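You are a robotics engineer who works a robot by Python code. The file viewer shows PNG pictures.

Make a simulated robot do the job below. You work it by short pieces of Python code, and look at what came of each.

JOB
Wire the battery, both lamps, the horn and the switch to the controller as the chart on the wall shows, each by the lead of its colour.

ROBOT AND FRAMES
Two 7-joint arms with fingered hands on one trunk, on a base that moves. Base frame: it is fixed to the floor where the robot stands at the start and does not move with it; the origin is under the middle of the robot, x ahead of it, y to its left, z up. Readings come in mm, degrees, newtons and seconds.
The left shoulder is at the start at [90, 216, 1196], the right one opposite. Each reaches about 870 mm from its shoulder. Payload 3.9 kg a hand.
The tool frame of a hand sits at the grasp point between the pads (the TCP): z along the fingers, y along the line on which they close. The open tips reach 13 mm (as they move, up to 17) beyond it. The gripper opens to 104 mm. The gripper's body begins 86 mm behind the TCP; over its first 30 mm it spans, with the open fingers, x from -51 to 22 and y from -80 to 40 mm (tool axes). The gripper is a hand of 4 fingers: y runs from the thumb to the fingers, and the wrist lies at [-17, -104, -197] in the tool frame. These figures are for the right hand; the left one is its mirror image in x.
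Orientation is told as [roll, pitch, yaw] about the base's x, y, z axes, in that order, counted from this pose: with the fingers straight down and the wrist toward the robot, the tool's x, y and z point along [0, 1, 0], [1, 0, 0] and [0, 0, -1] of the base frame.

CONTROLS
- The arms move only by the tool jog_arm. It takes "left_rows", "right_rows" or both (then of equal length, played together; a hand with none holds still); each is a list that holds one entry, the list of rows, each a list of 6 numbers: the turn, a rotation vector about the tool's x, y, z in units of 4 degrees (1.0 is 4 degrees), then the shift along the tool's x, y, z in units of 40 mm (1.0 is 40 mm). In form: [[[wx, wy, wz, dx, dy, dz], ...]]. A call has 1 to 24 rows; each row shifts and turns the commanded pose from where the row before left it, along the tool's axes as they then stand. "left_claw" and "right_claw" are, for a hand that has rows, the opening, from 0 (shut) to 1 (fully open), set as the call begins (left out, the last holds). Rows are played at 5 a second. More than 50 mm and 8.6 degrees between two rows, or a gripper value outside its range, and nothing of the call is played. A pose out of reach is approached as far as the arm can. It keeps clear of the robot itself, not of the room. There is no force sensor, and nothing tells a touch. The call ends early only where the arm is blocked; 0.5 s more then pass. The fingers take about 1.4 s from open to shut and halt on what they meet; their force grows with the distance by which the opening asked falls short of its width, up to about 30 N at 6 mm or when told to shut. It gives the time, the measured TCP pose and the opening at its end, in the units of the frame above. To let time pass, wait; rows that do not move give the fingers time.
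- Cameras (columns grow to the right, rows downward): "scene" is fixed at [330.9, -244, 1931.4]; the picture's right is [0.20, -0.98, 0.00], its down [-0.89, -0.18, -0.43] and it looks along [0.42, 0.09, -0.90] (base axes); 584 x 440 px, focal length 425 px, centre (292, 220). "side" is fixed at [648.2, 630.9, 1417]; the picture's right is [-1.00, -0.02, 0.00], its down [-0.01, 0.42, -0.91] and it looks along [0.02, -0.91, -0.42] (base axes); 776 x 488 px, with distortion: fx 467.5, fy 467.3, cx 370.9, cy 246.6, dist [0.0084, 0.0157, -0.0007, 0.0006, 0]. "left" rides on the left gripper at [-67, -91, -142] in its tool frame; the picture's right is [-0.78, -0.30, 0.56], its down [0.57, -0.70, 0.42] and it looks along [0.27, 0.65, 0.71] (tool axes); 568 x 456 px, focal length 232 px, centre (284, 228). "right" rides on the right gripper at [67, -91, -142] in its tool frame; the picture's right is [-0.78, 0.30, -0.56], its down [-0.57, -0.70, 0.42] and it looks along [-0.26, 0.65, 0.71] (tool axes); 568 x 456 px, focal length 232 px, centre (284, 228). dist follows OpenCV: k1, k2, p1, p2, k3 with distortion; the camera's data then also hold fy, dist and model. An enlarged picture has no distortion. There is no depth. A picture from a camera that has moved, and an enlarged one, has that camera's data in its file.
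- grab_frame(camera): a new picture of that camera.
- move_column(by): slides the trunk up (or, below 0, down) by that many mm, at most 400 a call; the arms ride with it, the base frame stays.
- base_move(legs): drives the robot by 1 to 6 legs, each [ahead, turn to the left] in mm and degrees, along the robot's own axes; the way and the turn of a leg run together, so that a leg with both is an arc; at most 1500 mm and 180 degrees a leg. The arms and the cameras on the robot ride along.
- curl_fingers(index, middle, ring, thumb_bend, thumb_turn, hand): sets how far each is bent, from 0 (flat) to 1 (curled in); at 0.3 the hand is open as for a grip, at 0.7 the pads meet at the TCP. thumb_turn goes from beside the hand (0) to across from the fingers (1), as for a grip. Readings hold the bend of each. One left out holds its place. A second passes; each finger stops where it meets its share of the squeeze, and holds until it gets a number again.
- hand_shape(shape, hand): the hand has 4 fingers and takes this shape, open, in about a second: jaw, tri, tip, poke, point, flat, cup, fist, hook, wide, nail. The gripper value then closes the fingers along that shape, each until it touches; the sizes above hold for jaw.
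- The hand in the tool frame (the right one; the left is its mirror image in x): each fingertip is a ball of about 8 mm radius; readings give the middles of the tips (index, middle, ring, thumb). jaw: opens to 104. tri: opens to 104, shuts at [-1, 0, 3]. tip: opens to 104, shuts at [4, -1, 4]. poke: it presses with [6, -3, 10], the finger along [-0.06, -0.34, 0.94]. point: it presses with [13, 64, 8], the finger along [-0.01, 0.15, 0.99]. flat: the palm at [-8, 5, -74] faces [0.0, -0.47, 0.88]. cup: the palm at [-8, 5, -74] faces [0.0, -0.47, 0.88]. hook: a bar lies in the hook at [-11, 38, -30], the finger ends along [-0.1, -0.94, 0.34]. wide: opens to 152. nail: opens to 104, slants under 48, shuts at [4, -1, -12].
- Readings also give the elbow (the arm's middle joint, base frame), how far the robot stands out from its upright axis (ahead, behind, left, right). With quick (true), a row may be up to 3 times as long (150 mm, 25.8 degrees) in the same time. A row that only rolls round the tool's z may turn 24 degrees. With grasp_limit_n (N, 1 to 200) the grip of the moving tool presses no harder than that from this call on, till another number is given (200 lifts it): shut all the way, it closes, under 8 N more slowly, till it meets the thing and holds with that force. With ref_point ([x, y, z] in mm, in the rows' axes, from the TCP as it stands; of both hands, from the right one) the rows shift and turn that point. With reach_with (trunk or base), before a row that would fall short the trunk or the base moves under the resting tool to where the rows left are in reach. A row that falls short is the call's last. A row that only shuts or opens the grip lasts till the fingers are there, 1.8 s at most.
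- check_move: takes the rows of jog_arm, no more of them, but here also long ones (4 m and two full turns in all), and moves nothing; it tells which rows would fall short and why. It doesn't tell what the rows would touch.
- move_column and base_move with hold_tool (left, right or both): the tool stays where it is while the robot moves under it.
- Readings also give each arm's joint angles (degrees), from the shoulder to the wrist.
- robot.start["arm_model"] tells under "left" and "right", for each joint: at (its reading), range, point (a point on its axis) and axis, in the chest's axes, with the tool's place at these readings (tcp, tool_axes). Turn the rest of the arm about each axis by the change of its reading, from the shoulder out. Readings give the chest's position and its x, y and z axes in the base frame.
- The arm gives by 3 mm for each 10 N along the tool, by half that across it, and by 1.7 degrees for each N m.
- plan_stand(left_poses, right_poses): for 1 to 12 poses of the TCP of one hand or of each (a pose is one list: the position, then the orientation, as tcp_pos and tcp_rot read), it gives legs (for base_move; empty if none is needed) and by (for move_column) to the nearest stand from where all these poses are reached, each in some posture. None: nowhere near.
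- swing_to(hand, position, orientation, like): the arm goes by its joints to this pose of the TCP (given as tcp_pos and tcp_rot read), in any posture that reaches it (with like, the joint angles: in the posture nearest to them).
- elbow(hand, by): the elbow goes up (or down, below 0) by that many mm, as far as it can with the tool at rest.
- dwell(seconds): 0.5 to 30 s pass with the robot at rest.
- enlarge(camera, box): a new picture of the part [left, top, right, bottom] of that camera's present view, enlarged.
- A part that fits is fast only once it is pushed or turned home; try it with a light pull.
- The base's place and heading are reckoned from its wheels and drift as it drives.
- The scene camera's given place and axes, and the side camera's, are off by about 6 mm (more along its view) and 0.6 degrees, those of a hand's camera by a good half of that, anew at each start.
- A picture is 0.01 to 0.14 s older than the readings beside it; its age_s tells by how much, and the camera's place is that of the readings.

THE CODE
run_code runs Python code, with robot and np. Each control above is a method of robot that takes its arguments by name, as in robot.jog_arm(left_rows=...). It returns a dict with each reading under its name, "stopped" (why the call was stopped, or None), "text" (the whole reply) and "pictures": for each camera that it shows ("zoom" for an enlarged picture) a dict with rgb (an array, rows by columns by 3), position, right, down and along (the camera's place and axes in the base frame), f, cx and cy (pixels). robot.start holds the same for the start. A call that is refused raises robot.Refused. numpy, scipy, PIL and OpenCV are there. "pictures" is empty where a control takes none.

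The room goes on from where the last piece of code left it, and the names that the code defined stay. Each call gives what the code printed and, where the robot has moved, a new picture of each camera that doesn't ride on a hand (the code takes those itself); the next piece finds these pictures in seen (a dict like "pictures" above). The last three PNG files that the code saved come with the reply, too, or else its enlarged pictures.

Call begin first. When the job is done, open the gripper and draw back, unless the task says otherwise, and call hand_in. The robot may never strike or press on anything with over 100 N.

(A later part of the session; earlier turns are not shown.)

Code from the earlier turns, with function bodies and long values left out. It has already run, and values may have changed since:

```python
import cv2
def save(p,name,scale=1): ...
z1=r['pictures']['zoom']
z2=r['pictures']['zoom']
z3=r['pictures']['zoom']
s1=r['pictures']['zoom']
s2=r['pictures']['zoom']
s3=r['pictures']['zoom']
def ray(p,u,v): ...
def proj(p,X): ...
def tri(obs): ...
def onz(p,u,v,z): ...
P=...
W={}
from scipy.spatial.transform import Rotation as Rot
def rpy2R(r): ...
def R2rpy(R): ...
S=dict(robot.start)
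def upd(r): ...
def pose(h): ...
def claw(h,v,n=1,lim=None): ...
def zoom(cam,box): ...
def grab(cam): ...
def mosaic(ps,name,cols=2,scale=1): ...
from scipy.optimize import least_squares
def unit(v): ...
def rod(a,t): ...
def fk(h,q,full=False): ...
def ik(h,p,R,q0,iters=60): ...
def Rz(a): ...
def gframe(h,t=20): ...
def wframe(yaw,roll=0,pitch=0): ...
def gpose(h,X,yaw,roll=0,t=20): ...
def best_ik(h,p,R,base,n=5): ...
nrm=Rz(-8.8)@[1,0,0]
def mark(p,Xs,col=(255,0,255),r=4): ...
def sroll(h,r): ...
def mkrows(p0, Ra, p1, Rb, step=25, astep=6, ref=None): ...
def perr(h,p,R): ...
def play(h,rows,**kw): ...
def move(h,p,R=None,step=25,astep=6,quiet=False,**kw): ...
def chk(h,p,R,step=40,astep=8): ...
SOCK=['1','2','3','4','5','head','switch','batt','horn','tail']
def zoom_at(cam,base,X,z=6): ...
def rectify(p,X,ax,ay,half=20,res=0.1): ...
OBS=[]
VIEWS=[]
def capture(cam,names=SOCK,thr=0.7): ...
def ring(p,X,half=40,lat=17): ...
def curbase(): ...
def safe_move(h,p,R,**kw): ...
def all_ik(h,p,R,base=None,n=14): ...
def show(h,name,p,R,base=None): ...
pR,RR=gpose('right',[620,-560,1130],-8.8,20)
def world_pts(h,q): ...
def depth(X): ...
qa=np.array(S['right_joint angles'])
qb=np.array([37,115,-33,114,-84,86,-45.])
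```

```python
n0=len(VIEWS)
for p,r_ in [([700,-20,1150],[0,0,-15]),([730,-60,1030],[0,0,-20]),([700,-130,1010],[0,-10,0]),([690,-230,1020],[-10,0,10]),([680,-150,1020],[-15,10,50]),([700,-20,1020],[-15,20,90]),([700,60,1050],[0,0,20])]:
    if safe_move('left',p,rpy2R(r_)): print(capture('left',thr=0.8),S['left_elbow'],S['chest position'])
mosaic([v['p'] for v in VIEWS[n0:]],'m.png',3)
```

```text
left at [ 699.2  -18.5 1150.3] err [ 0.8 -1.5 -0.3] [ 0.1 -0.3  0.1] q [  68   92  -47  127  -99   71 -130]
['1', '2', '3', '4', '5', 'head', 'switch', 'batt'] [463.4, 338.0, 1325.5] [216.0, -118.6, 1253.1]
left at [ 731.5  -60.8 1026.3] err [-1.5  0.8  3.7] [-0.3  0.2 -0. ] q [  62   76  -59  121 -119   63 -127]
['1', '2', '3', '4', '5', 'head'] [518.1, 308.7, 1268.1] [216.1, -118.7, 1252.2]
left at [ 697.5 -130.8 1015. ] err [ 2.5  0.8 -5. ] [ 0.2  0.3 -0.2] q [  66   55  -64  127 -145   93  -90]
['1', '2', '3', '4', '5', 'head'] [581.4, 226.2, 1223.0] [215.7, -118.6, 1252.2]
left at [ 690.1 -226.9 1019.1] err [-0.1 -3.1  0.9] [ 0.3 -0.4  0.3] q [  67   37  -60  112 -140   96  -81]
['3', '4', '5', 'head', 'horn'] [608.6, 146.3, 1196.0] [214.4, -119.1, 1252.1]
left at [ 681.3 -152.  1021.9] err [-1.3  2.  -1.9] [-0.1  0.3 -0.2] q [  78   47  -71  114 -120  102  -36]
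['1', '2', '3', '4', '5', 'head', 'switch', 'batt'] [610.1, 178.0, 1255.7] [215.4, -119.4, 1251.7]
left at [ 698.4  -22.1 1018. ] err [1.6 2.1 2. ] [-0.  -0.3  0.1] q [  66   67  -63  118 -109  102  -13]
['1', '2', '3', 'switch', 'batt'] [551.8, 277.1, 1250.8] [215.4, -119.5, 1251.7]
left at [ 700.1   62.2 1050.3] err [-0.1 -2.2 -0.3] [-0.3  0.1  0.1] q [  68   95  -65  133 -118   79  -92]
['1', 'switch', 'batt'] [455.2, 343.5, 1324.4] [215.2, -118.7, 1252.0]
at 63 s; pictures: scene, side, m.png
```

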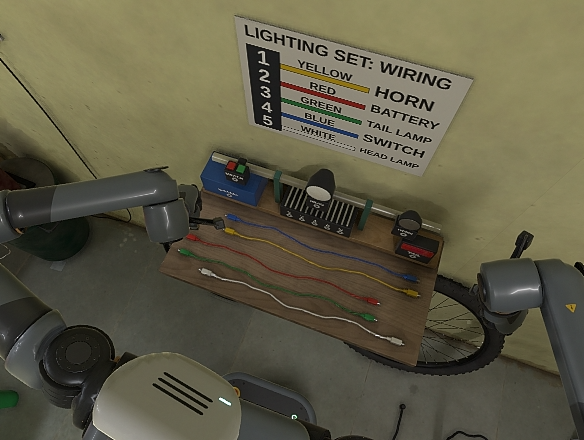

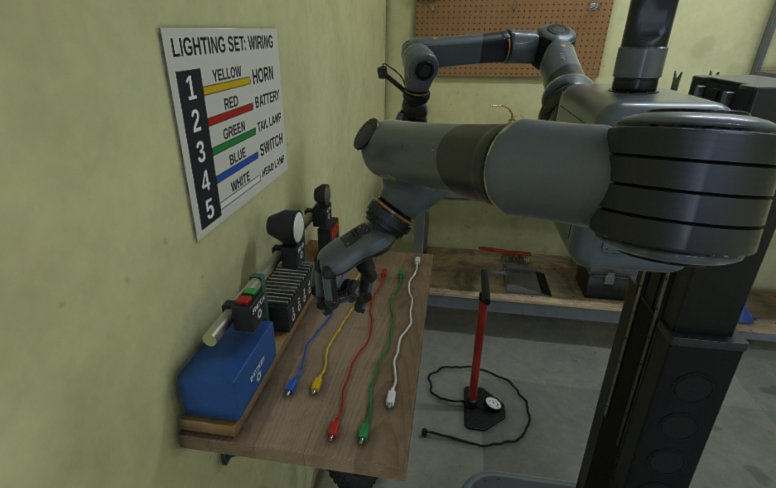

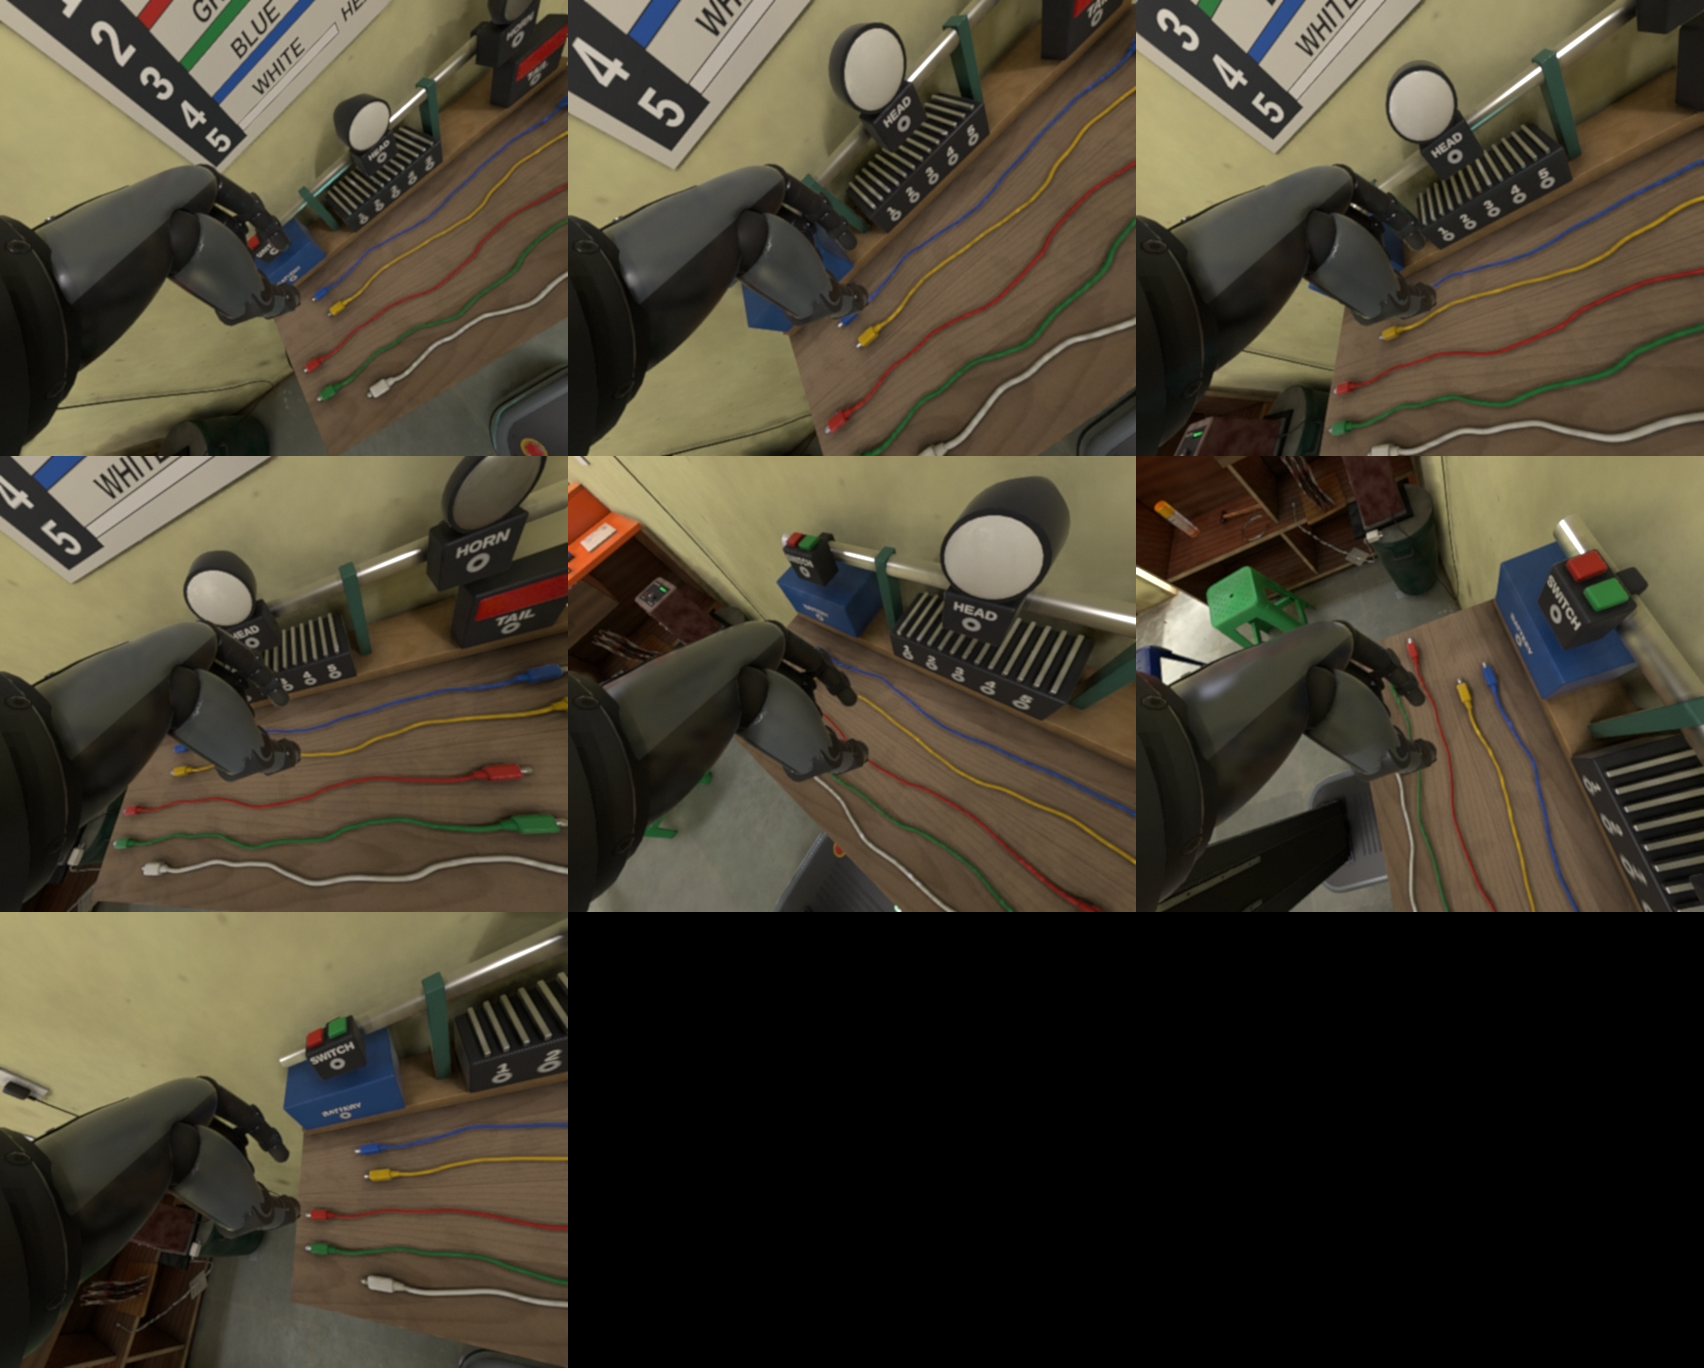

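```python
safe_move('left',[640,200,1120],rpy2R([0,0,40]))
n0=len(VIEWS)
for p,r_ in [([640,-460,1030],[14,20,-100]),([680,-300,1010],[14,15,-80]),([690,-200,1010],[10,0,-40]),([680,-330,1030],[0,0,-20]),([620,-560,1100],[10,10,-60])]:
    if safe_move('right',p,rpy2R(r_)): print(capture('right',thr=0.8),S['right_elbow'],S['chest position'])
print(capture('scene',thr=0.8))
def camR(p): 
    M=np.c_[p['right'],p['down'],p['along']];U,_,Vt=np.linalg.svd(M);return U@Vt
CAMS=['scene','side','left','right']
def BA():
    hv=[i for i,v in enumerate(VIEWS) if v['cam'] in('left','right')];hi={v:i for i,v in enumerate(hv)}
    def unpack(x): return x[:30].reshape(10,3),x[30:54].reshape(4,6),x[54:].reshape(-1,6)
    vi=np.array([o[0] for o in OBS]);ni=np.array([SOCK.index(o[1]) for o in OBS]);uv=np.array([o[2] for o in OBS])
    def res(x,raw=False):
        X,C,N=unpack(x);Ps=[];Rs=[]
        for i,v in enumerate(VIEWS):
            c=C[CAMS.index(v['cam'])];R=camR(v['p']);P=v['p']['position']+R@c[:3];R=R@Rot.from_rotvec(np.radians(c[3:])).as_matrix()
            if i in hi:
                n=N[hi[i]];D=Rot.from_rotvec(np.radians(n[3:])).as_matrix();t=v['pose'][0];P=t+D@(P-t)+n[:3];R=D@R
            Ps.append(P);Rs.append(R)
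        Ps=np.array(Ps);Rs=np.array(Rs);d=np.einsum('nij,ni->nj',Rs[vi],X[ni]-Ps[vi]);e=(d[:,:2]/d[:,2:]-uv)*d[:,2:]
        if raw: return e
        return np.r_[e.ravel()/0.15,(C/np.array([[8]*3+[.7]*3]*2+[[4]*3+[.4]*3]*2)).ravel(),(N/np.array([.5]*3+[.12]*3)).ravel()]
    x0=np.r_[np.array([W[n] for n in SOCK]).ravel(),np.zeros(24+6*len(hv))]
    s=least_squares(res,x0,loss='soft_l1');X,C,N=unpack(s.x);e=res(s.x,True)
    print('rms mm',np.sqrt((e**2).mean()).round(3),np.abs(e).max().round(2))
    return X,C,N,hv
X,C,N,hv=BA()
np.set_printoptions(precision=2)
for n,x in zip(SOCK,X): print(n,x,x-W[n])
for c,x in zip(CAMS,C): print(c,x)
for i,n in zip(hv,N): print(VIEWS[i]['cam'],n)
mosaic([v['p'] for v in VIEWS[n0:]],'m.png',3)
```

```text
left at [ 641.1  198.5 1120.3] err [-1.1  1.5 -0.3] [-0.  -0.1  0. ] q [  72  131  -65  139 -100   74  -99]
right at [ 641.  -458.7 1029.6] err [-1.  -1.3  0.4] [ 0.2 -0.   0.1] q [  39   87  -37  121 -109   95  -38]
['5', 'horn', 'tail'] [325.9, -634.9, 1263.1] [215.4, -119.0, 1252.5]
right at [ 681.  -299.9 1008.8] err [-1.  -0.1  1.2] [0.  0.4 0.3] q [  60   58  -56  116 -122  105  -38]
['1', '2', '3', '4', '5', 'head', 'horn', 'tail'] [460.7, -565.7, 1213.2] [213.9, -120.5, 1251.2]
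right at [ 689.6 -200.3 1010.7] err [ 0.4  0.3 -0.7] [ 0.  -0.1 -0.4] q [  73   46  -68  116 -134   99  -64]
['1', '2', '3', '4', '5', 'head'] [515.7, -507.5, 1234.0] [214.2, -120.2, 1251.2]
right at [ 678.  -329.5 1031.3] err [ 2.  -0.5 -1.3] [-0.1 -0.1  0. ] q [  70   76  -66  126 -124   79  -97]
['1', '2', '3', '4', '5', 'head'] [410.6, -603.2, 1288.6] [213.7, -120.7, 1251.2]
right at [ 619.5 -562.3 1098.1] err [0.5 2.3 1.9] [-0.3 -0.1  0.2] q [ 61 119 -63 120 -94  65 -99]
['horn', 'tail'] [215.3, -612.1, 1374.2] [213.9, -120.6, 1251.2]
['1', '2', '3', '4', '5', 'head', 'switch', 'batt', 'horn', 'tail']
rms mm 0.036 0.17
1 [ 821.35 -136.47  901.79] [ 1.28  4.02 -3.95]
2 [ 816.13 -172.15  901.88] [ 1.22  3.59 -3.38]
3 [ 811.   -207.8   901.83] [ 1.41  3.47 -3.62]
4 [ 805.84 -243.42  901.87] [ 2.3   3.01 -4.31]
5 [ 800.66 -279.04  901.93] [ 2.63  2.96 -3.76]
head [ 811.05 -207.75 1004.85] [ 2.1   3.43 -3.38]
switch [ 842.71   10.18 1004.69] [ 3.62  3.04 -7.99]
batt [846.95  39.78 901.69] [ 3.08  3.45 -9.87]
horn [ 779.43 -425.51 1005.  ] [ 5.77  2.28 -0.06]
tail [ 772.03 -474.95  902.3 ] [ 6.68  2.5  -0.84]
scene [-3.04  2.97 -9.87  0.32  0.22 -0.39]
side [  3.19   2.81 -10.92   0.1   -0.44  -0.25]
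left [ 5.53  3.57 -1.2  -0.23  0.2   0.05]
right [ 2.05  0.1   5.25  0.47 -0.2  -0.44]
left [-0.04 -0.03 -0.24  0.02  0.01 -0.02]
right [-0.01 -0.16  0.1   0.03 -0.02 -0.04]
right [-0.29  0.07 -0.31 -0.08  0.13  0.01]
right [-0.21  0.   -0.3   0.02  0.06 -0.06]
right [ 0.3   0.58  0.81  0.01 -0.08  0.03]
right [-0.14  0.01 -0.5  -0.1   0.06  0.04]
right [ 0.32 -0.01  0.05  0.01 -0.03  0.01]
right [-0.14 -0.38  0.45  0.08 -0.    0.05]
left [ 0.09 -0.06 -0.19 -0.05  0.02  0.04]
left [ 0.12 -0.05  0.69 -0.03 -0.03 -0.01]
left [ 0.41  0.15  0.5   0.06 -0.08  0.02]
left [-0.08 -1.39 -0.52  0.01  0.04 -0.02]
left [-0.32  0.52  0.01  0.05  0.01  0.05]
left [ 0.25 -0.57 -0.15 -0.03  0.   -0.06]
left [-0.35 -0.07  0.32 -0.12  0.03 -0.01]
right [-0.22 -0.4  -0.52 -0.03  0.07  0.04]
right [-0.6   0.45 -0.06  0.    0.04 -0.  ]
right [ 0.1   0.38 -0.69  0.02  0.01  0.01]
right [ 0.8  -0.05  0.54 -0.04 -0.09 -0.04]
right [ 0.23  0.27  0.32  0.01 -0.1   0.02]
at 75 s; pictures: scene, side, m.png
```

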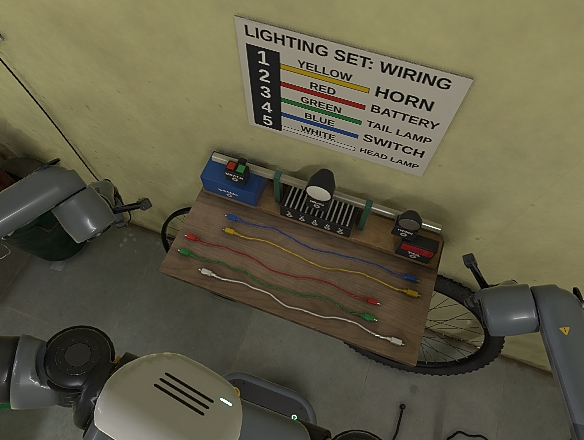

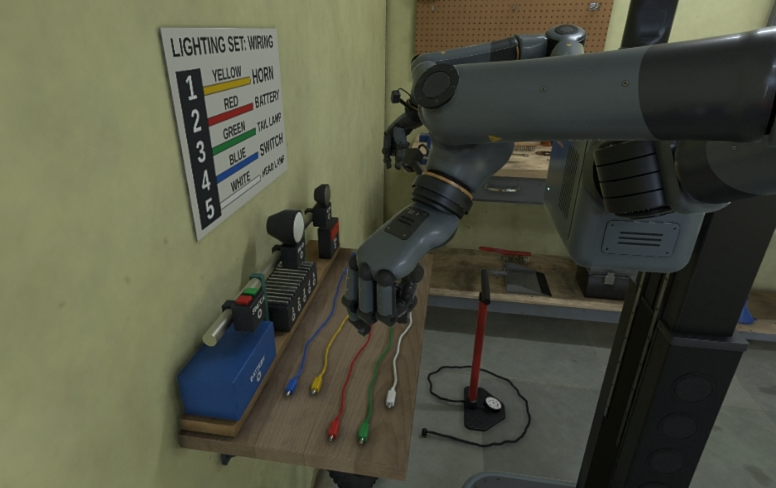

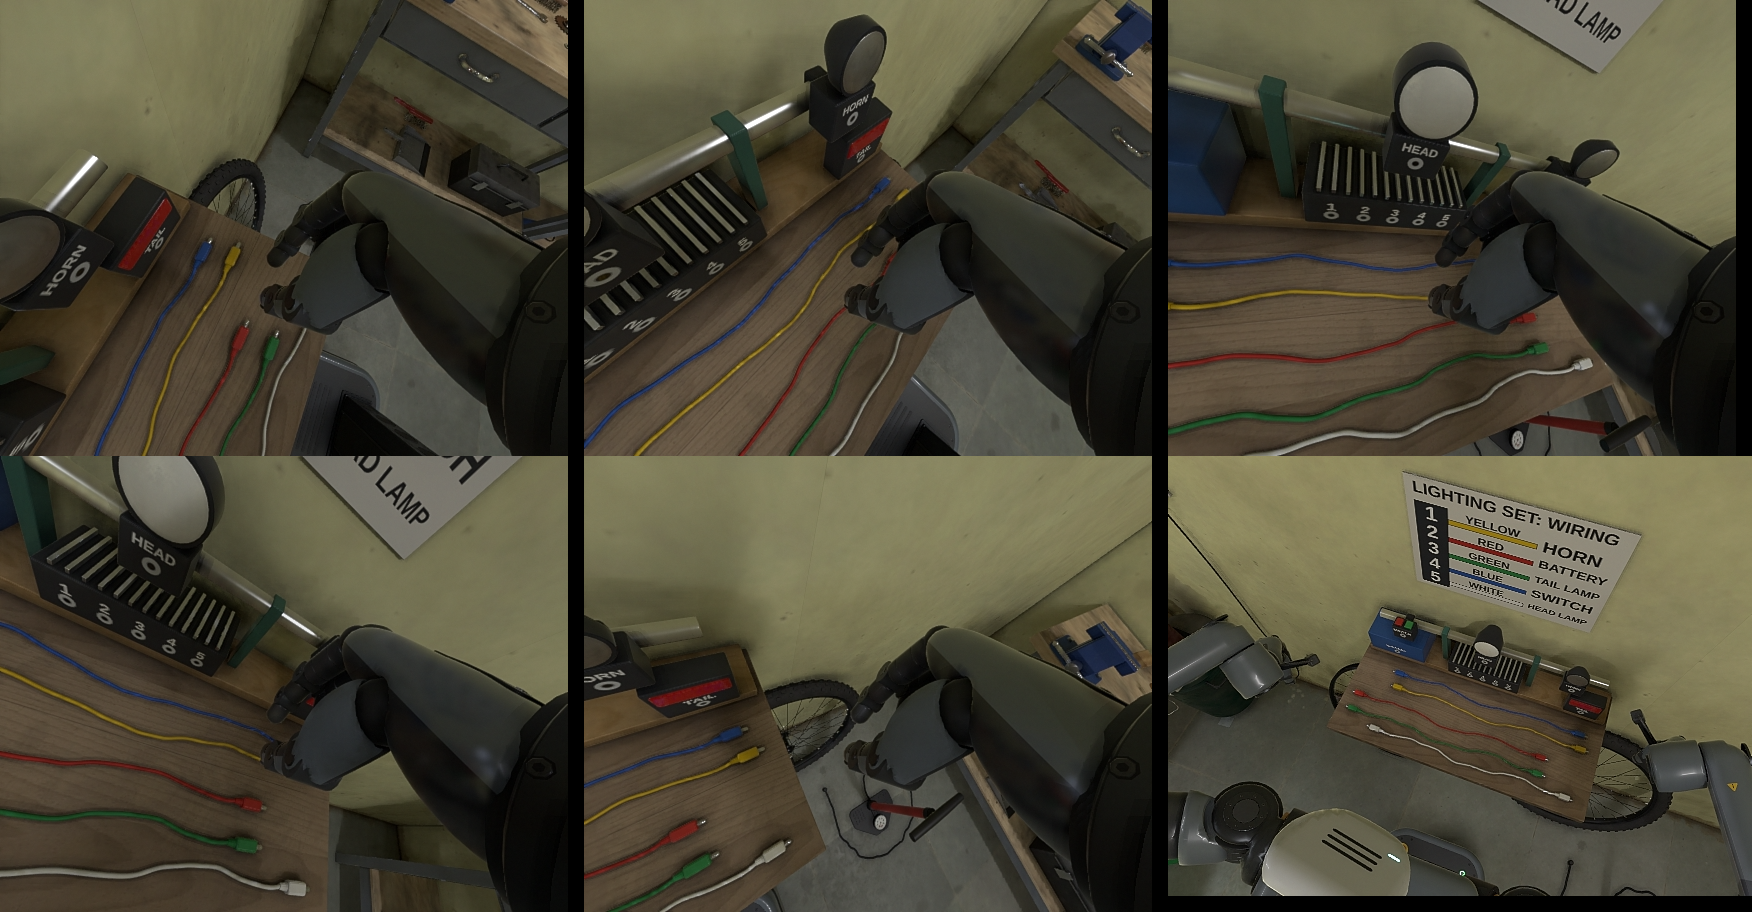

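```python
for n,x in zip(SOCK,X): W[n]=x.copy()
CC={c:x.copy() for c,x in zip(CAMS,C)}
YAW=np.degrees(np.arctan2(-(W['batt']-W['tail'])[0],(W['batt']-W['tail'])[1]));print(YAW)
nrm=Rz(YAW)@[1,0,0];lft=Rz(YAW)@[0,1,0];tng=-lft;UP=np.array([0,0,1.])
def sh(X): d=np.array(X)-W['3'];return np.array([d@nrm,d@lft,X[2]])
def us(a): return np.r_[(W['3']+a[0]*nrm+a[1]*lft)[:2],a[2]]
for n in SOCK: print(n,sh(W[n]))
def fix(p,cam):
    c=CC[cam];R=camR(p);q=dict(p);q['position']=p['position']+R@c[:3];R=R@Rot.from_rotvec(np.radians(c[3:])).as_matrix()
    q['right'],q['down'],q['along']=R.T;q['cam']=cam;return q
def G(cam): return fix(grab(cam),cam)
def Z(cam,X,z=6,base=None):
    base=G(cam) if base is None else base
    p=zoom_at(cam,base,X,z);return None if p is None else fix(p,cam)
FP={id(z1):'scene',id(z2):'scene',id(z3):'scene',id(s1):'side',id(s2):'side',id(s3):'side'}
PL={}
for n in P:
    if n in SOCK: continue
    o=[(fix(p,FP[id(p)]),u,v) for p,u,v in P[n] if id(p) in FP];x,e=tri(o);PL[n]=x;print(n,x,e,sh(x))
safe_move('right',[660,-470,980],rpy2R([10,10,-60]))
a=Z('right',PL['blueR']);b=Z('scene',PL['blueR']);c_=Z('right',PL['yelR']);d=Z('scene',PL['yelR'])
mosaic([a,b,c_,d],'m.png',2,1.4)
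```

```text
-8.282076884166854
1 [ -0.03  72.08 901.79]
2 [ -0.06  36.02 901.88]
3 [  0.     0.   901.83]
4 [  0.03 -35.99 901.87]
5 [  0.03 -71.99 901.93]
head [   0.04    0.05 1004.85]
switch [  -0.02  220.28 1004.69]
batt [ -0.08 250.18 901.69]
horn [   0.12 -219.99 1005.  ]
tail [  -0.08 -269.98  902.3 ]
blueL [798.8   24.82 868.57] [0.5, 0.5] [-45.58 228.44 868.57]
yelL [756.19  19.21 868.05] [0.2, 0.2] [-86.93 216.75 868.05]
redL [717.07 113.74 865.7 ] [0.0, 0.0] [-139.27  304.66  865.7 ]
grnL [671.44 118.89 866.61] [0.0, 0.0] [-185.16  303.18  866.61]
whtL [629.55  46.43 868.01] [0.3, 0.3] [-216.17  225.45  868.01]
blueR [ 726.   -484.48  867.44] [0.8, 0.8] [ -44.25 -286.04  867.44]
yelR [ 685.44 -490.84  867.82] [0.6, 0.6] [ -83.47 -298.17  867.82]
redR [ 643.39 -392.31  869.81] [0.6, 0.6] [-139.28 -206.73  869.81]
grnR [ 600.45 -388.46  868.71] [0.1, 0.1] [-182.33 -209.1   868.71]
whtR [ 556.02 -456.14  871.03] [0.4, 0.4] [-216.55 -282.48  871.03]
right at [ 656.7 -470.2  980.4] err [ 3.3  0.2 -0.4] [ 0.36 -0.02  0.17] q [  59   93  -68  121 -117   71  -73]
at 77 s; pictures: scene, side, m.png
```

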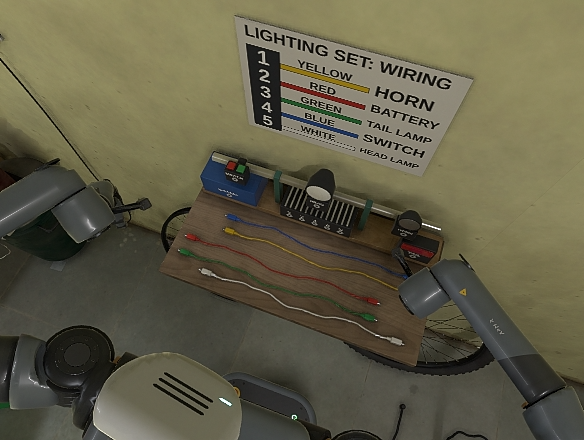

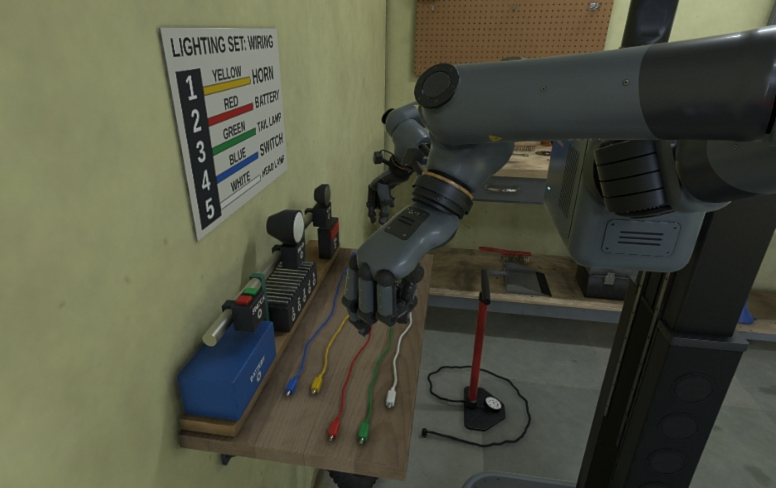

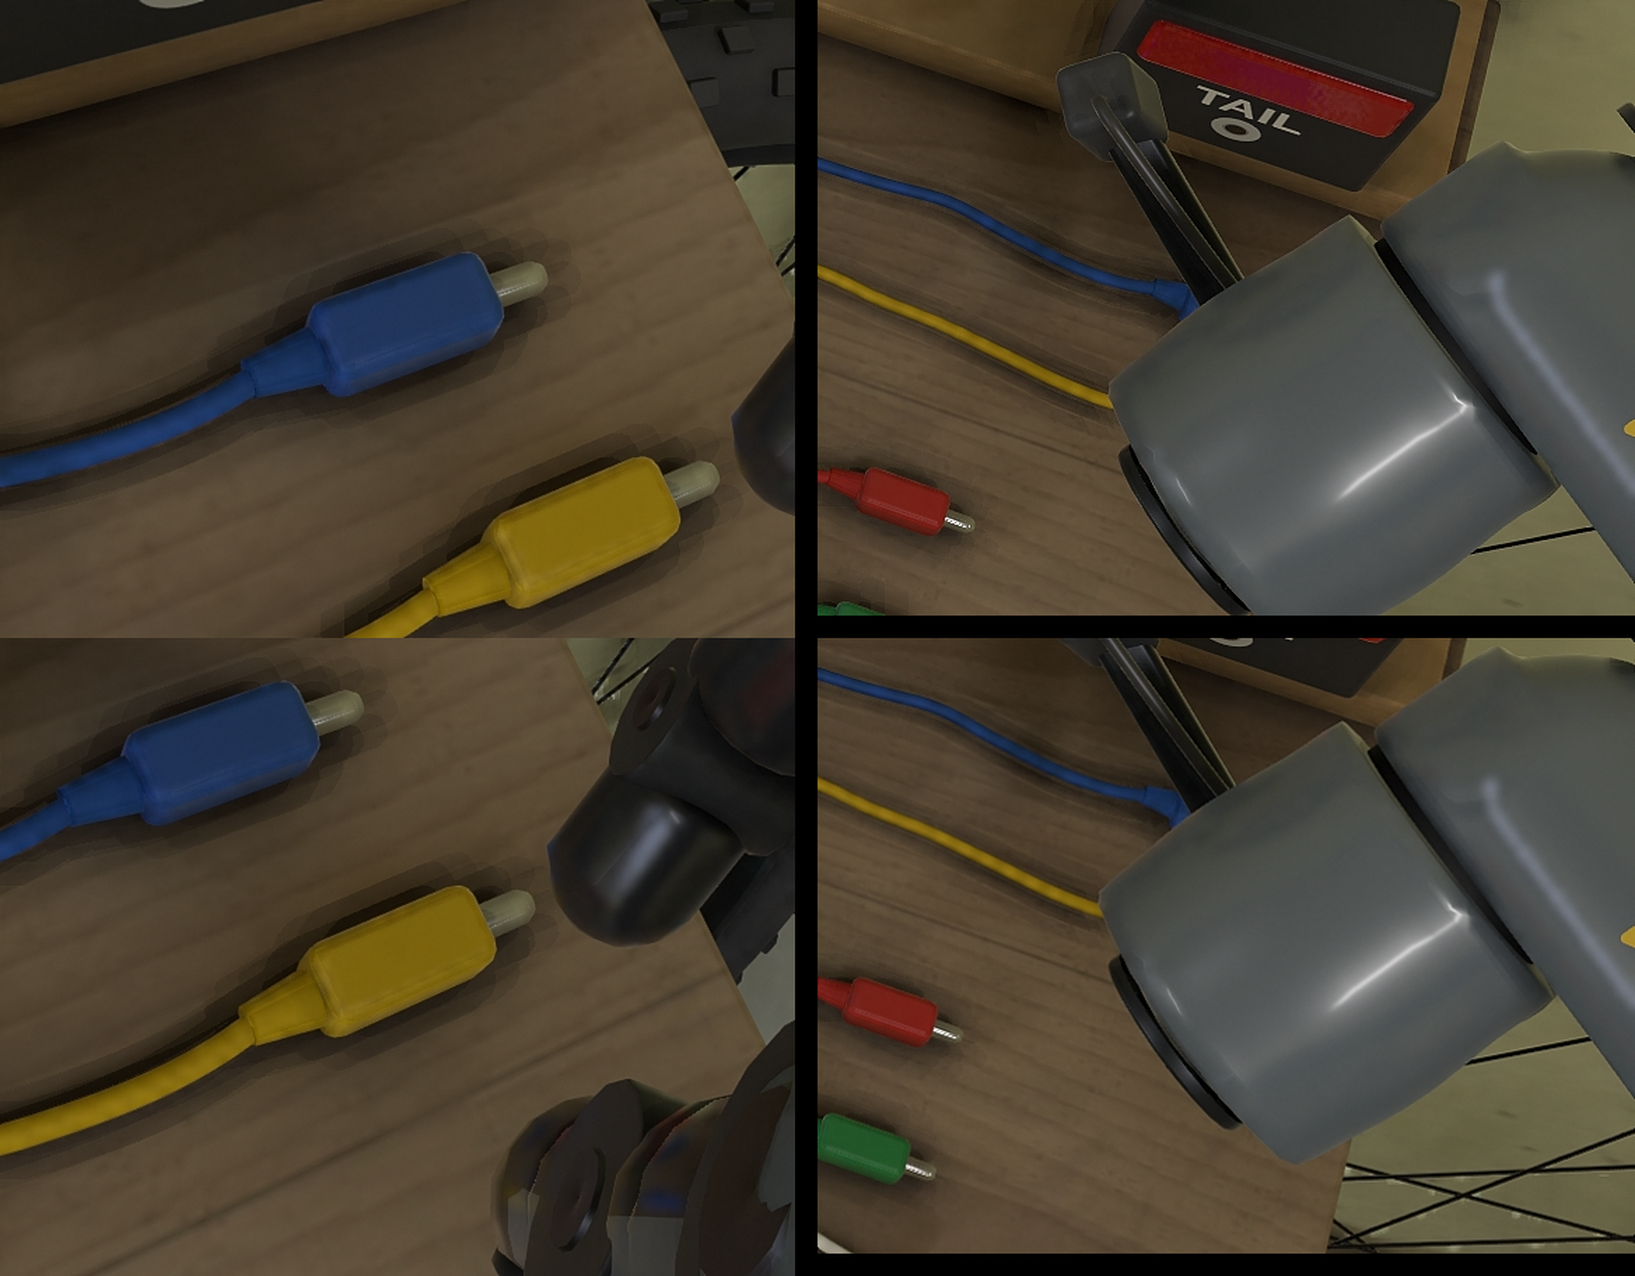

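```python
def cmask(rgb,col):
    hsv=cv2.cvtColor(cv2.GaussianBlur(rgb,(0,0),1.0),cv2.COLOR_RGB2HSV).astype(int);H,Sa,V=hsv[...,0],hsv[...,1],hsv[...,2]
    if col=='blue': m=(H>100)&(H<125)&(Sa>100)&(V>35)
    if col=='yel': m=(H>17)&(H<32)&(Sa>165)&(V>70)
    if col=='red': m=((H<6)|(H>172))&(Sa>160)&(V>50)
    if col=='grn': m=(H>50)&(H<85)&(Sa>110)&(V>30)
    if col=='wht': m=(Sa<60)&(V>105)
    m=cv2.morphologyEx(m.astype('u1'),cv2.MORPH_CLOSE,np.ones((5,5),'u1'));return cv2.morphologyEx(m,cv2.MORPH_OPEN,np.ones((3,3),'u1'))
DIM=np.array([14.,8,7,2.5,11,4.5,3.2])  # half L, half W, half H, corner r, boot length, boot r0, r1
def sdf(Q,D):
    q=np.abs(Q)-(D[:3]-D[3]);box=np.linalg.norm(np.maximum(q,0),axis=-1)+np.minimum(q.max(-1),0)-D[3]
    s=np.clip((-Q[...,0]-D[0])/D[4],0,1);r=D[5]+(D[6]-D[5])*s
    a=np.hypot(Q[...,1],Q[...,2])-r;b=np.maximum(-Q[...,0]-D[0]-D[4],Q[...,0])
    boot=np.hypot(np.maximum(a,0),np.maximum(b,0))+np.minimum(np.maximum(a,b),0)
    return np.minimum(box,boot)
TS=np.arange(-22,22.1,0.7)
def raydist(o,d,c,Rp,D):
    t=(d*(c-o)).sum(1)[:,None]+TS;Q=(o[:,None]+d[:,None]*t[...,None]-c)@Rp;s=sdf(Q,D);i=s.argmin(1)
    return s[np.arange(len(s)),i],Q[np.arange(len(s)),i]
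def contour_rays(p,col,c,rad=30,nmax=260):
    m=cmask(p['rgb'],col);cs,_=cv2.findContours(m,cv2.RETR_EXTERNAL,cv2.CHAIN_APPROX_NONE)
    cs=[k_[:,0] for k_ in cs if len(k_)>25]
    if not cs: return None
    pts=np.vstack(cs).astype(float);hh,w=m.shape
    pts=pts[(pts[:,0]>2)&(pts[:,0]<w-3)&(pts[:,1]>2)&(pts[:,1]<hh-3)]
    mb=cv2.GaussianBlur(m.astype('f4'),(0,0),2);gy,gx=np.gradient(mb);ii=pts.astype(int);nn=-np.c_[gx[ii[:,1],ii[:,0]],gy[ii[:,1],ii[:,0]]];nn/=np.linalg.norm(nn,axis=1,keepdims=True)+1e-9
    pts=pts+0.5+0.5*nn
    d=p['along']+np.outer((pts[:,0]-p['cx'])/p['f'],p['right'])+np.outer((pts[:,1]-p['cy'])/p['f'],p['down']);d/=np.linalg.norm(d,axis=1,keepdims=True)
    v=c-p['position'];keep=np.linalg.norm(np.cross(d,v),axis=1)<rad
    idx=np.where(keep)[0]
    if len(idx)==0: return None
    idx=idx[np.linspace(0,len(idx)-1,min(nmax,len(idx))).astype(int)]
    return np.tile(p['position'],(len(idx),1)),d[idx],pts[idx]
PIN=[10.5,2.8]
def draw(p,c,Rp,D=None,col=(255,0,255),im=None):
    D=DIM if D is None else D
    im=p['rgb'].copy() if im is None else im
    def sil(cs,r):
        pts=[]
        for k_ in cs:
            Xw=c+Rp@k_;v=unit(Xw-p['position']);e1=unit(np.cross(v,[0.3,0.1,1]));e2=np.cross(v,e1)
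            for a in np.linspace(0,2*np.pi,24,endpoint=False): pts.append(proj(p,Xw+r*(np.cos(a)*e1+np.sin(a)*e2))-0.5)
        hull=cv2.convexHull((np.array(pts)*16).astype('i4'));cv2.polylines(im,[hull],True,col,1,cv2.LINE_AA,4)
    sil([np.array([a,b,e])*(D[:3]-D[3]) for a in(-1,1) for b in(-1,1) for e in(-1,1)],D[3])
    sil([np.array([D[0],0,0]),np.array([D[0]+PIN[0]-PIN[1],0,0])],PIN[1])
    u=proj(p,c+Rp@[-D[0]-D[4],0,0]);cv2.circle(im,(int(u[0]),int(u[1])),3,col,1)
    return im
def crop(p,im,c,mm=32,out=400):
    u,v=proj(p,c);s=p['f']*mm/((c-p['position'])@p['along']);k_=out/(2*s)
    M=np.array([[k_,0,out/2-k_*(u-0.5)],[0,k_,out/2-k_*(v-0.5)]]);return cv2.warpAffine(im,M,(out,out),flags=cv2.INTER_LINEAR)
vs=[c_,fix(z2,'scene'),fix(s2,'side')];vb=[a,fix(z2,'scene'),fix(s2,'side')]
safe_move('right',[620,-520,960],rpy2R([0,-15,-5]));vs.append(Z('right',PL['yelR']));vb.append(Z('right',PL['blueR']))
safe_move('right',[660,-380,960],rpy2R([20,15,-95]));vs.append(Z('right',PL['yelR']));vb.append(Z('right',PL['blueR']))
safe_move('right',[620,-640,1050],rpy2R([10,0,-20]));vs.append(Z('scene',PL['yelR']));vb.append(Z('scene',PL['blueR']))
vs.append(Z('right',PL['yelR']));vb.append(Z('right',PL['blueR']))
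tl=[]
for col,n,views in [('yel','yelR',vs),('blue','blueR',vb)]:
    views=[v for v in views if v is not None]
    rs=[contour_rays(v,col,PL[n],22) for v in views];rs=[r for r in rs if r];o=np.vstack([r[0] for r in rs]);d=np.vstack([r[1] for r in rs])
    def f(x): return raydist(o,d,x[:3],Rz(x[3]),np.r_[x[4:8],11,x[8:10]])[0]
    s=least_squares(f,np.r_[PL[n],-100,DIM[:4],DIM[5:]],loss='cauchy',f_scale=0.3,diff_step=None,x_scale=1);print(n,s.x,np.median(np.abs(s.fun)))
    D=np.r_[s.x[4:8],11,s.x[8:10]]
    tl+=[crop(v,draw(v,s.x[:3],Rz(s.x[3]),D),s.x[:3]) for v in views]
mosaic(tl,'m.png',4)
```

```text
right at [ 622.  -520.4  959.6] err [-2.   0.4  0.4] [-0.01 -0.1  -0.2 ] q [  46  115  -73  133 -158   24  -94]
right at [ 663.7 -379.4  962.7] err [-3.7 -0.6 -2.7] [0.32 0.17 0.25] q [  55   70  -62  121 -126   96  -22]
right at [ 617.5 -639.6 1045.4] err [ 2.5 -0.4  4.6] [-0.38  0.14 -0.1 ] q [ -33   78   31  103  -94   53 -168]
yelR [ 685.17 -490.88  866.74  -97.67   13.81    6.85    6.      3.61    4.26    2.75] 0.2590043428204565
blueR [ 725.42 -485.36  865.94  -97.9    12.65    5.69    5.41   -1.1     4.58    2.86] 0.22123466743164566
at 88 s; pictures: scene, side, m.png
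```

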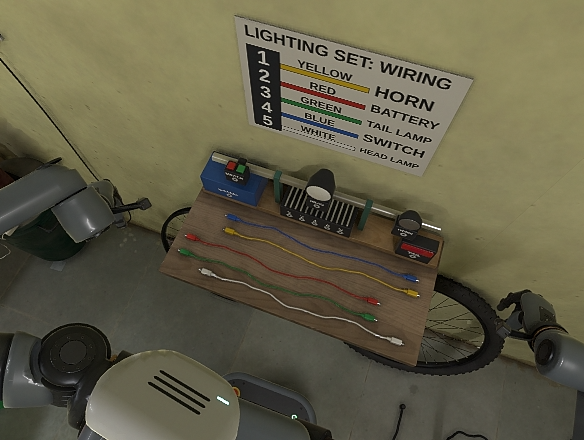

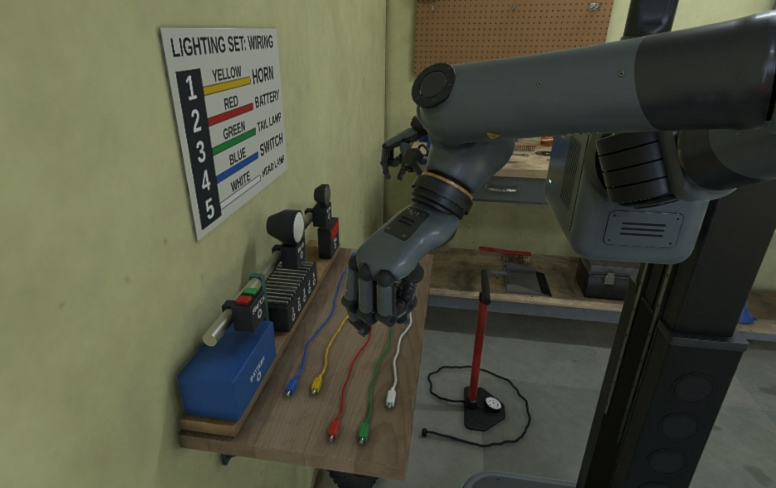

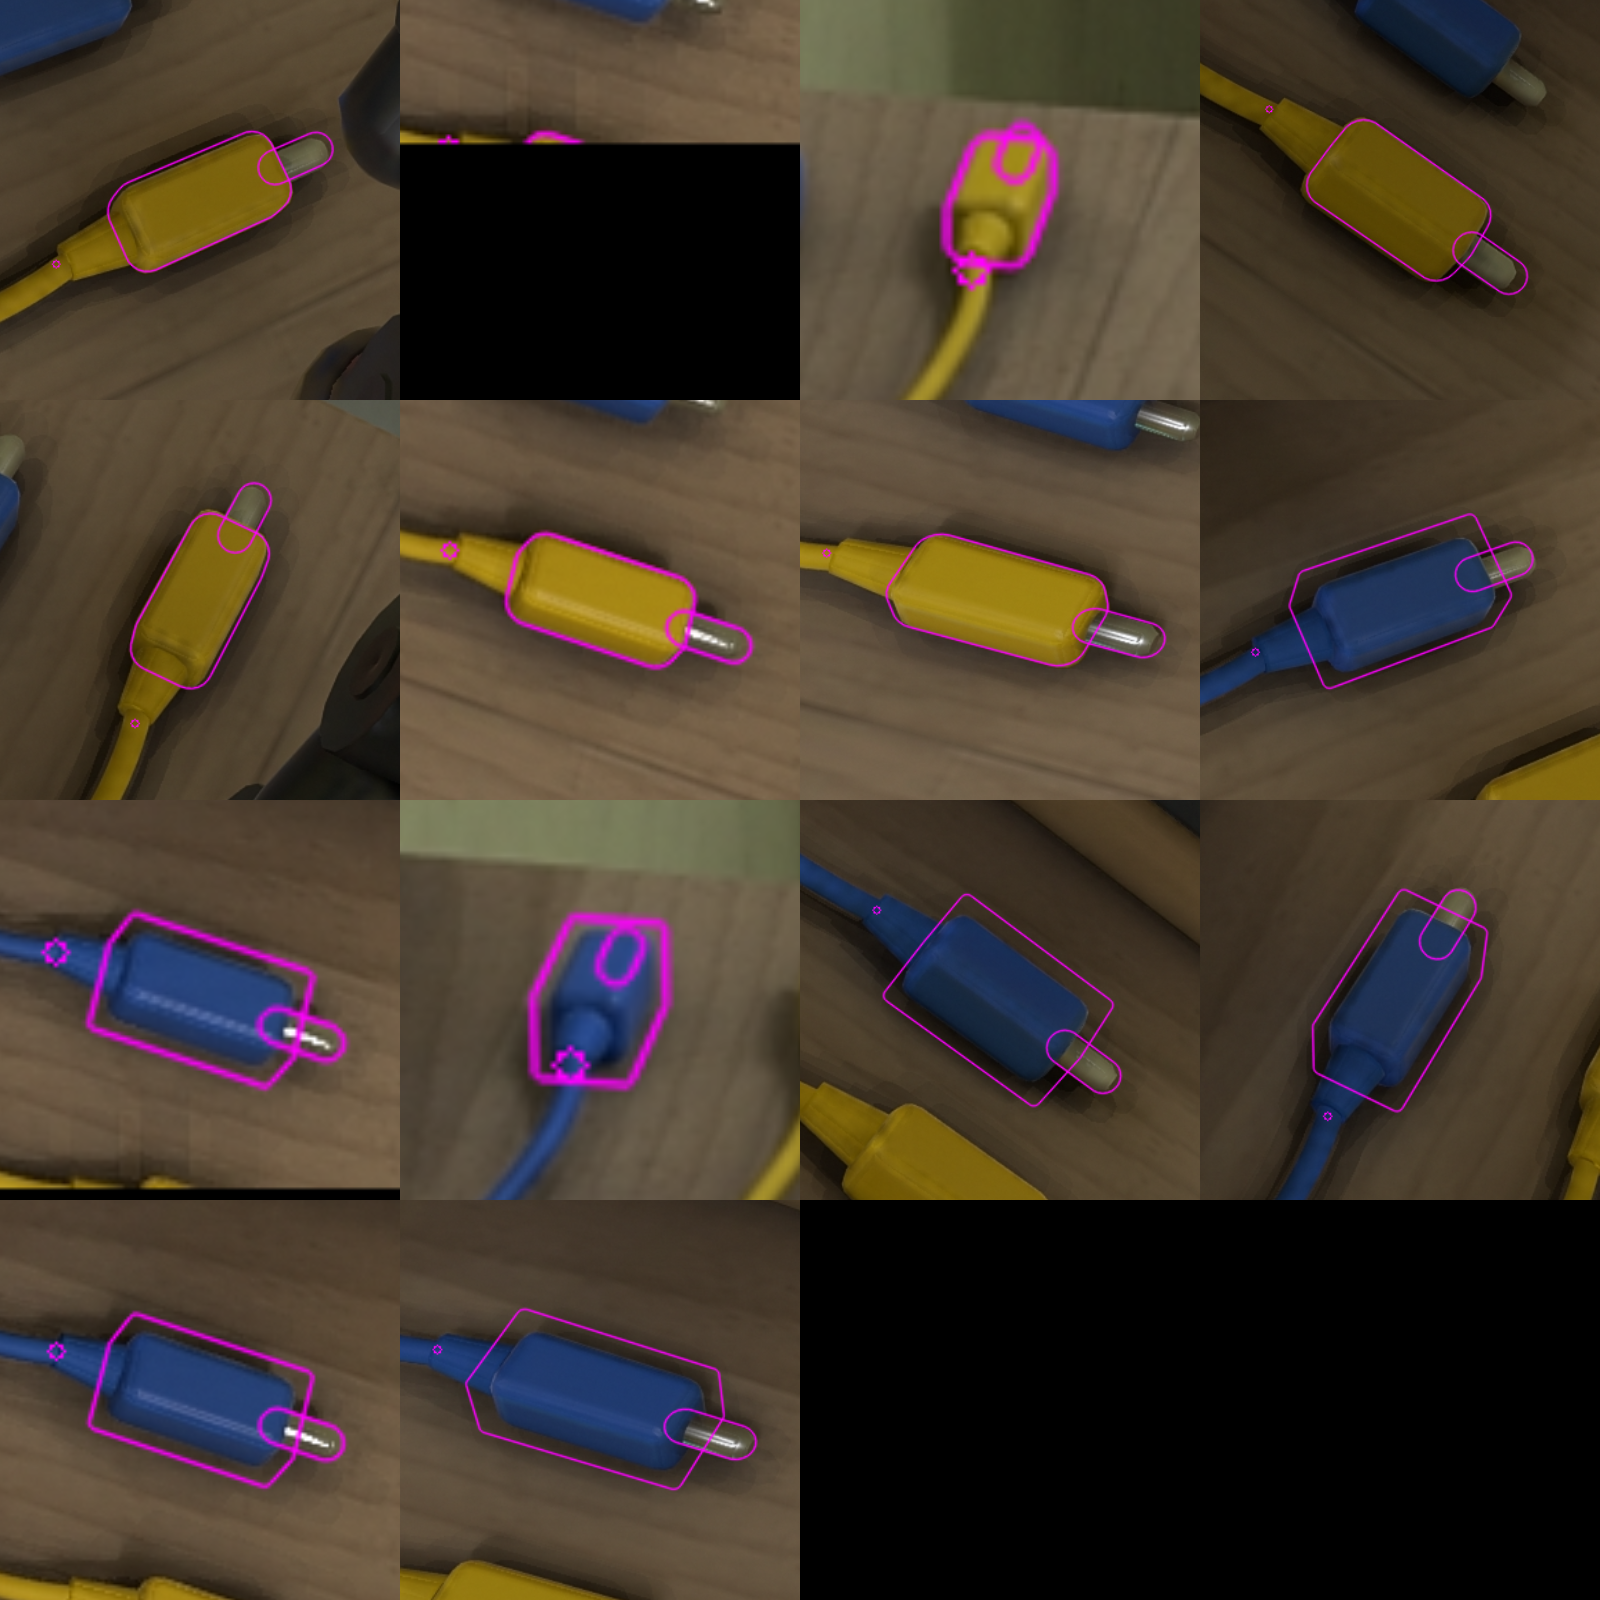

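```python
tl=[]
for col,n,views in [('yel','yelR',[vs[i] for i in (0,2,3,4,5,6)]),('blue','blueR',[vb[i] for i in (0,2,3,4,5,6)])]:
    rs=[contour_rays(v,col,PL[n],22) for v in views];o=np.vstack([r[0] for r in rs]);d=np.vstack([r[1] for r in rs]);vi=np.concatenate([[i]*len(r[0]) for i,r in enumerate(rs)])
    def f(x):
        off=x[10:].reshape(-1,3)
        return np.r_[raydist(o+off[vi],d,x[:3],Rz(x[3]),np.r_[x[4:8],10,x[8:10]])[0],off.ravel()*0.5]
    x0=np.r_[PL[n][:2],866.3,-98,13,6.5,6,2,4.3,2.8,np.zeros(3*len(rs))];lo=np.full(len(x0),-np.inf);lo[7]=1
    s=least_squares(f,x0,loss='cauchy',f_scale=0.3,bounds=(lo,np.inf));print(n,s.x[:10],np.median(np.abs(s.fun)),s.x[10:])
    D=np.r_[s.x[4:8],10,s.x[8:10]];PIN=[10,2.5]
    tl+=[crop(v,draw(v,s.x[:3]-s.x[10+3*i:13+3*i],Rz(s.x[3]),D),s.x[:3],26) for i,v in enumerate(views)]
mosaic(tl,'m.png',4)
print(S['right_elbow'])
safe_move('right',[620,-620,1080],rpy2R([10,10,-70]))
print(S['right_elbow'])
```

```text
yelR [ 684.92 -490.93  867.09  -97.65   13.5     6.52    6.3     3.18    4.31    3.  ] 0.08306851944046745 [  0.28  -0.24  -0.3    0.07  -0.07   0.4   -2.8   -0.1    3.27  -0.69   0.14   0.11   7.71  -5.95 -24.04   0.08   0.51  -0.29]
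blueR [ 724.95 -484.49  868.35  -98.02   13.21    6.13    6.32    2.76    4.4     2.85] 0.082161023413855 [ 0.82 -0.04 -0.07 -0.33 -0.02  2.03 -0.17 -0.07  2.15 -0.29 -0.17 -0.01  0.2   0.12 -0.04  1.82  1.96 -1.51]
[160.8, -624.4, 1228.1]
right at [ 620.2 -621.4 1081. ] err [-0.2  1.4 -1. ] [ 0.22 -0.02 -0.22] q [ -30   97   31  108 -107   75  -97]
[211.4, -633.2, 1311.7]
at 90 s; pictures: scene, side, m.png
```

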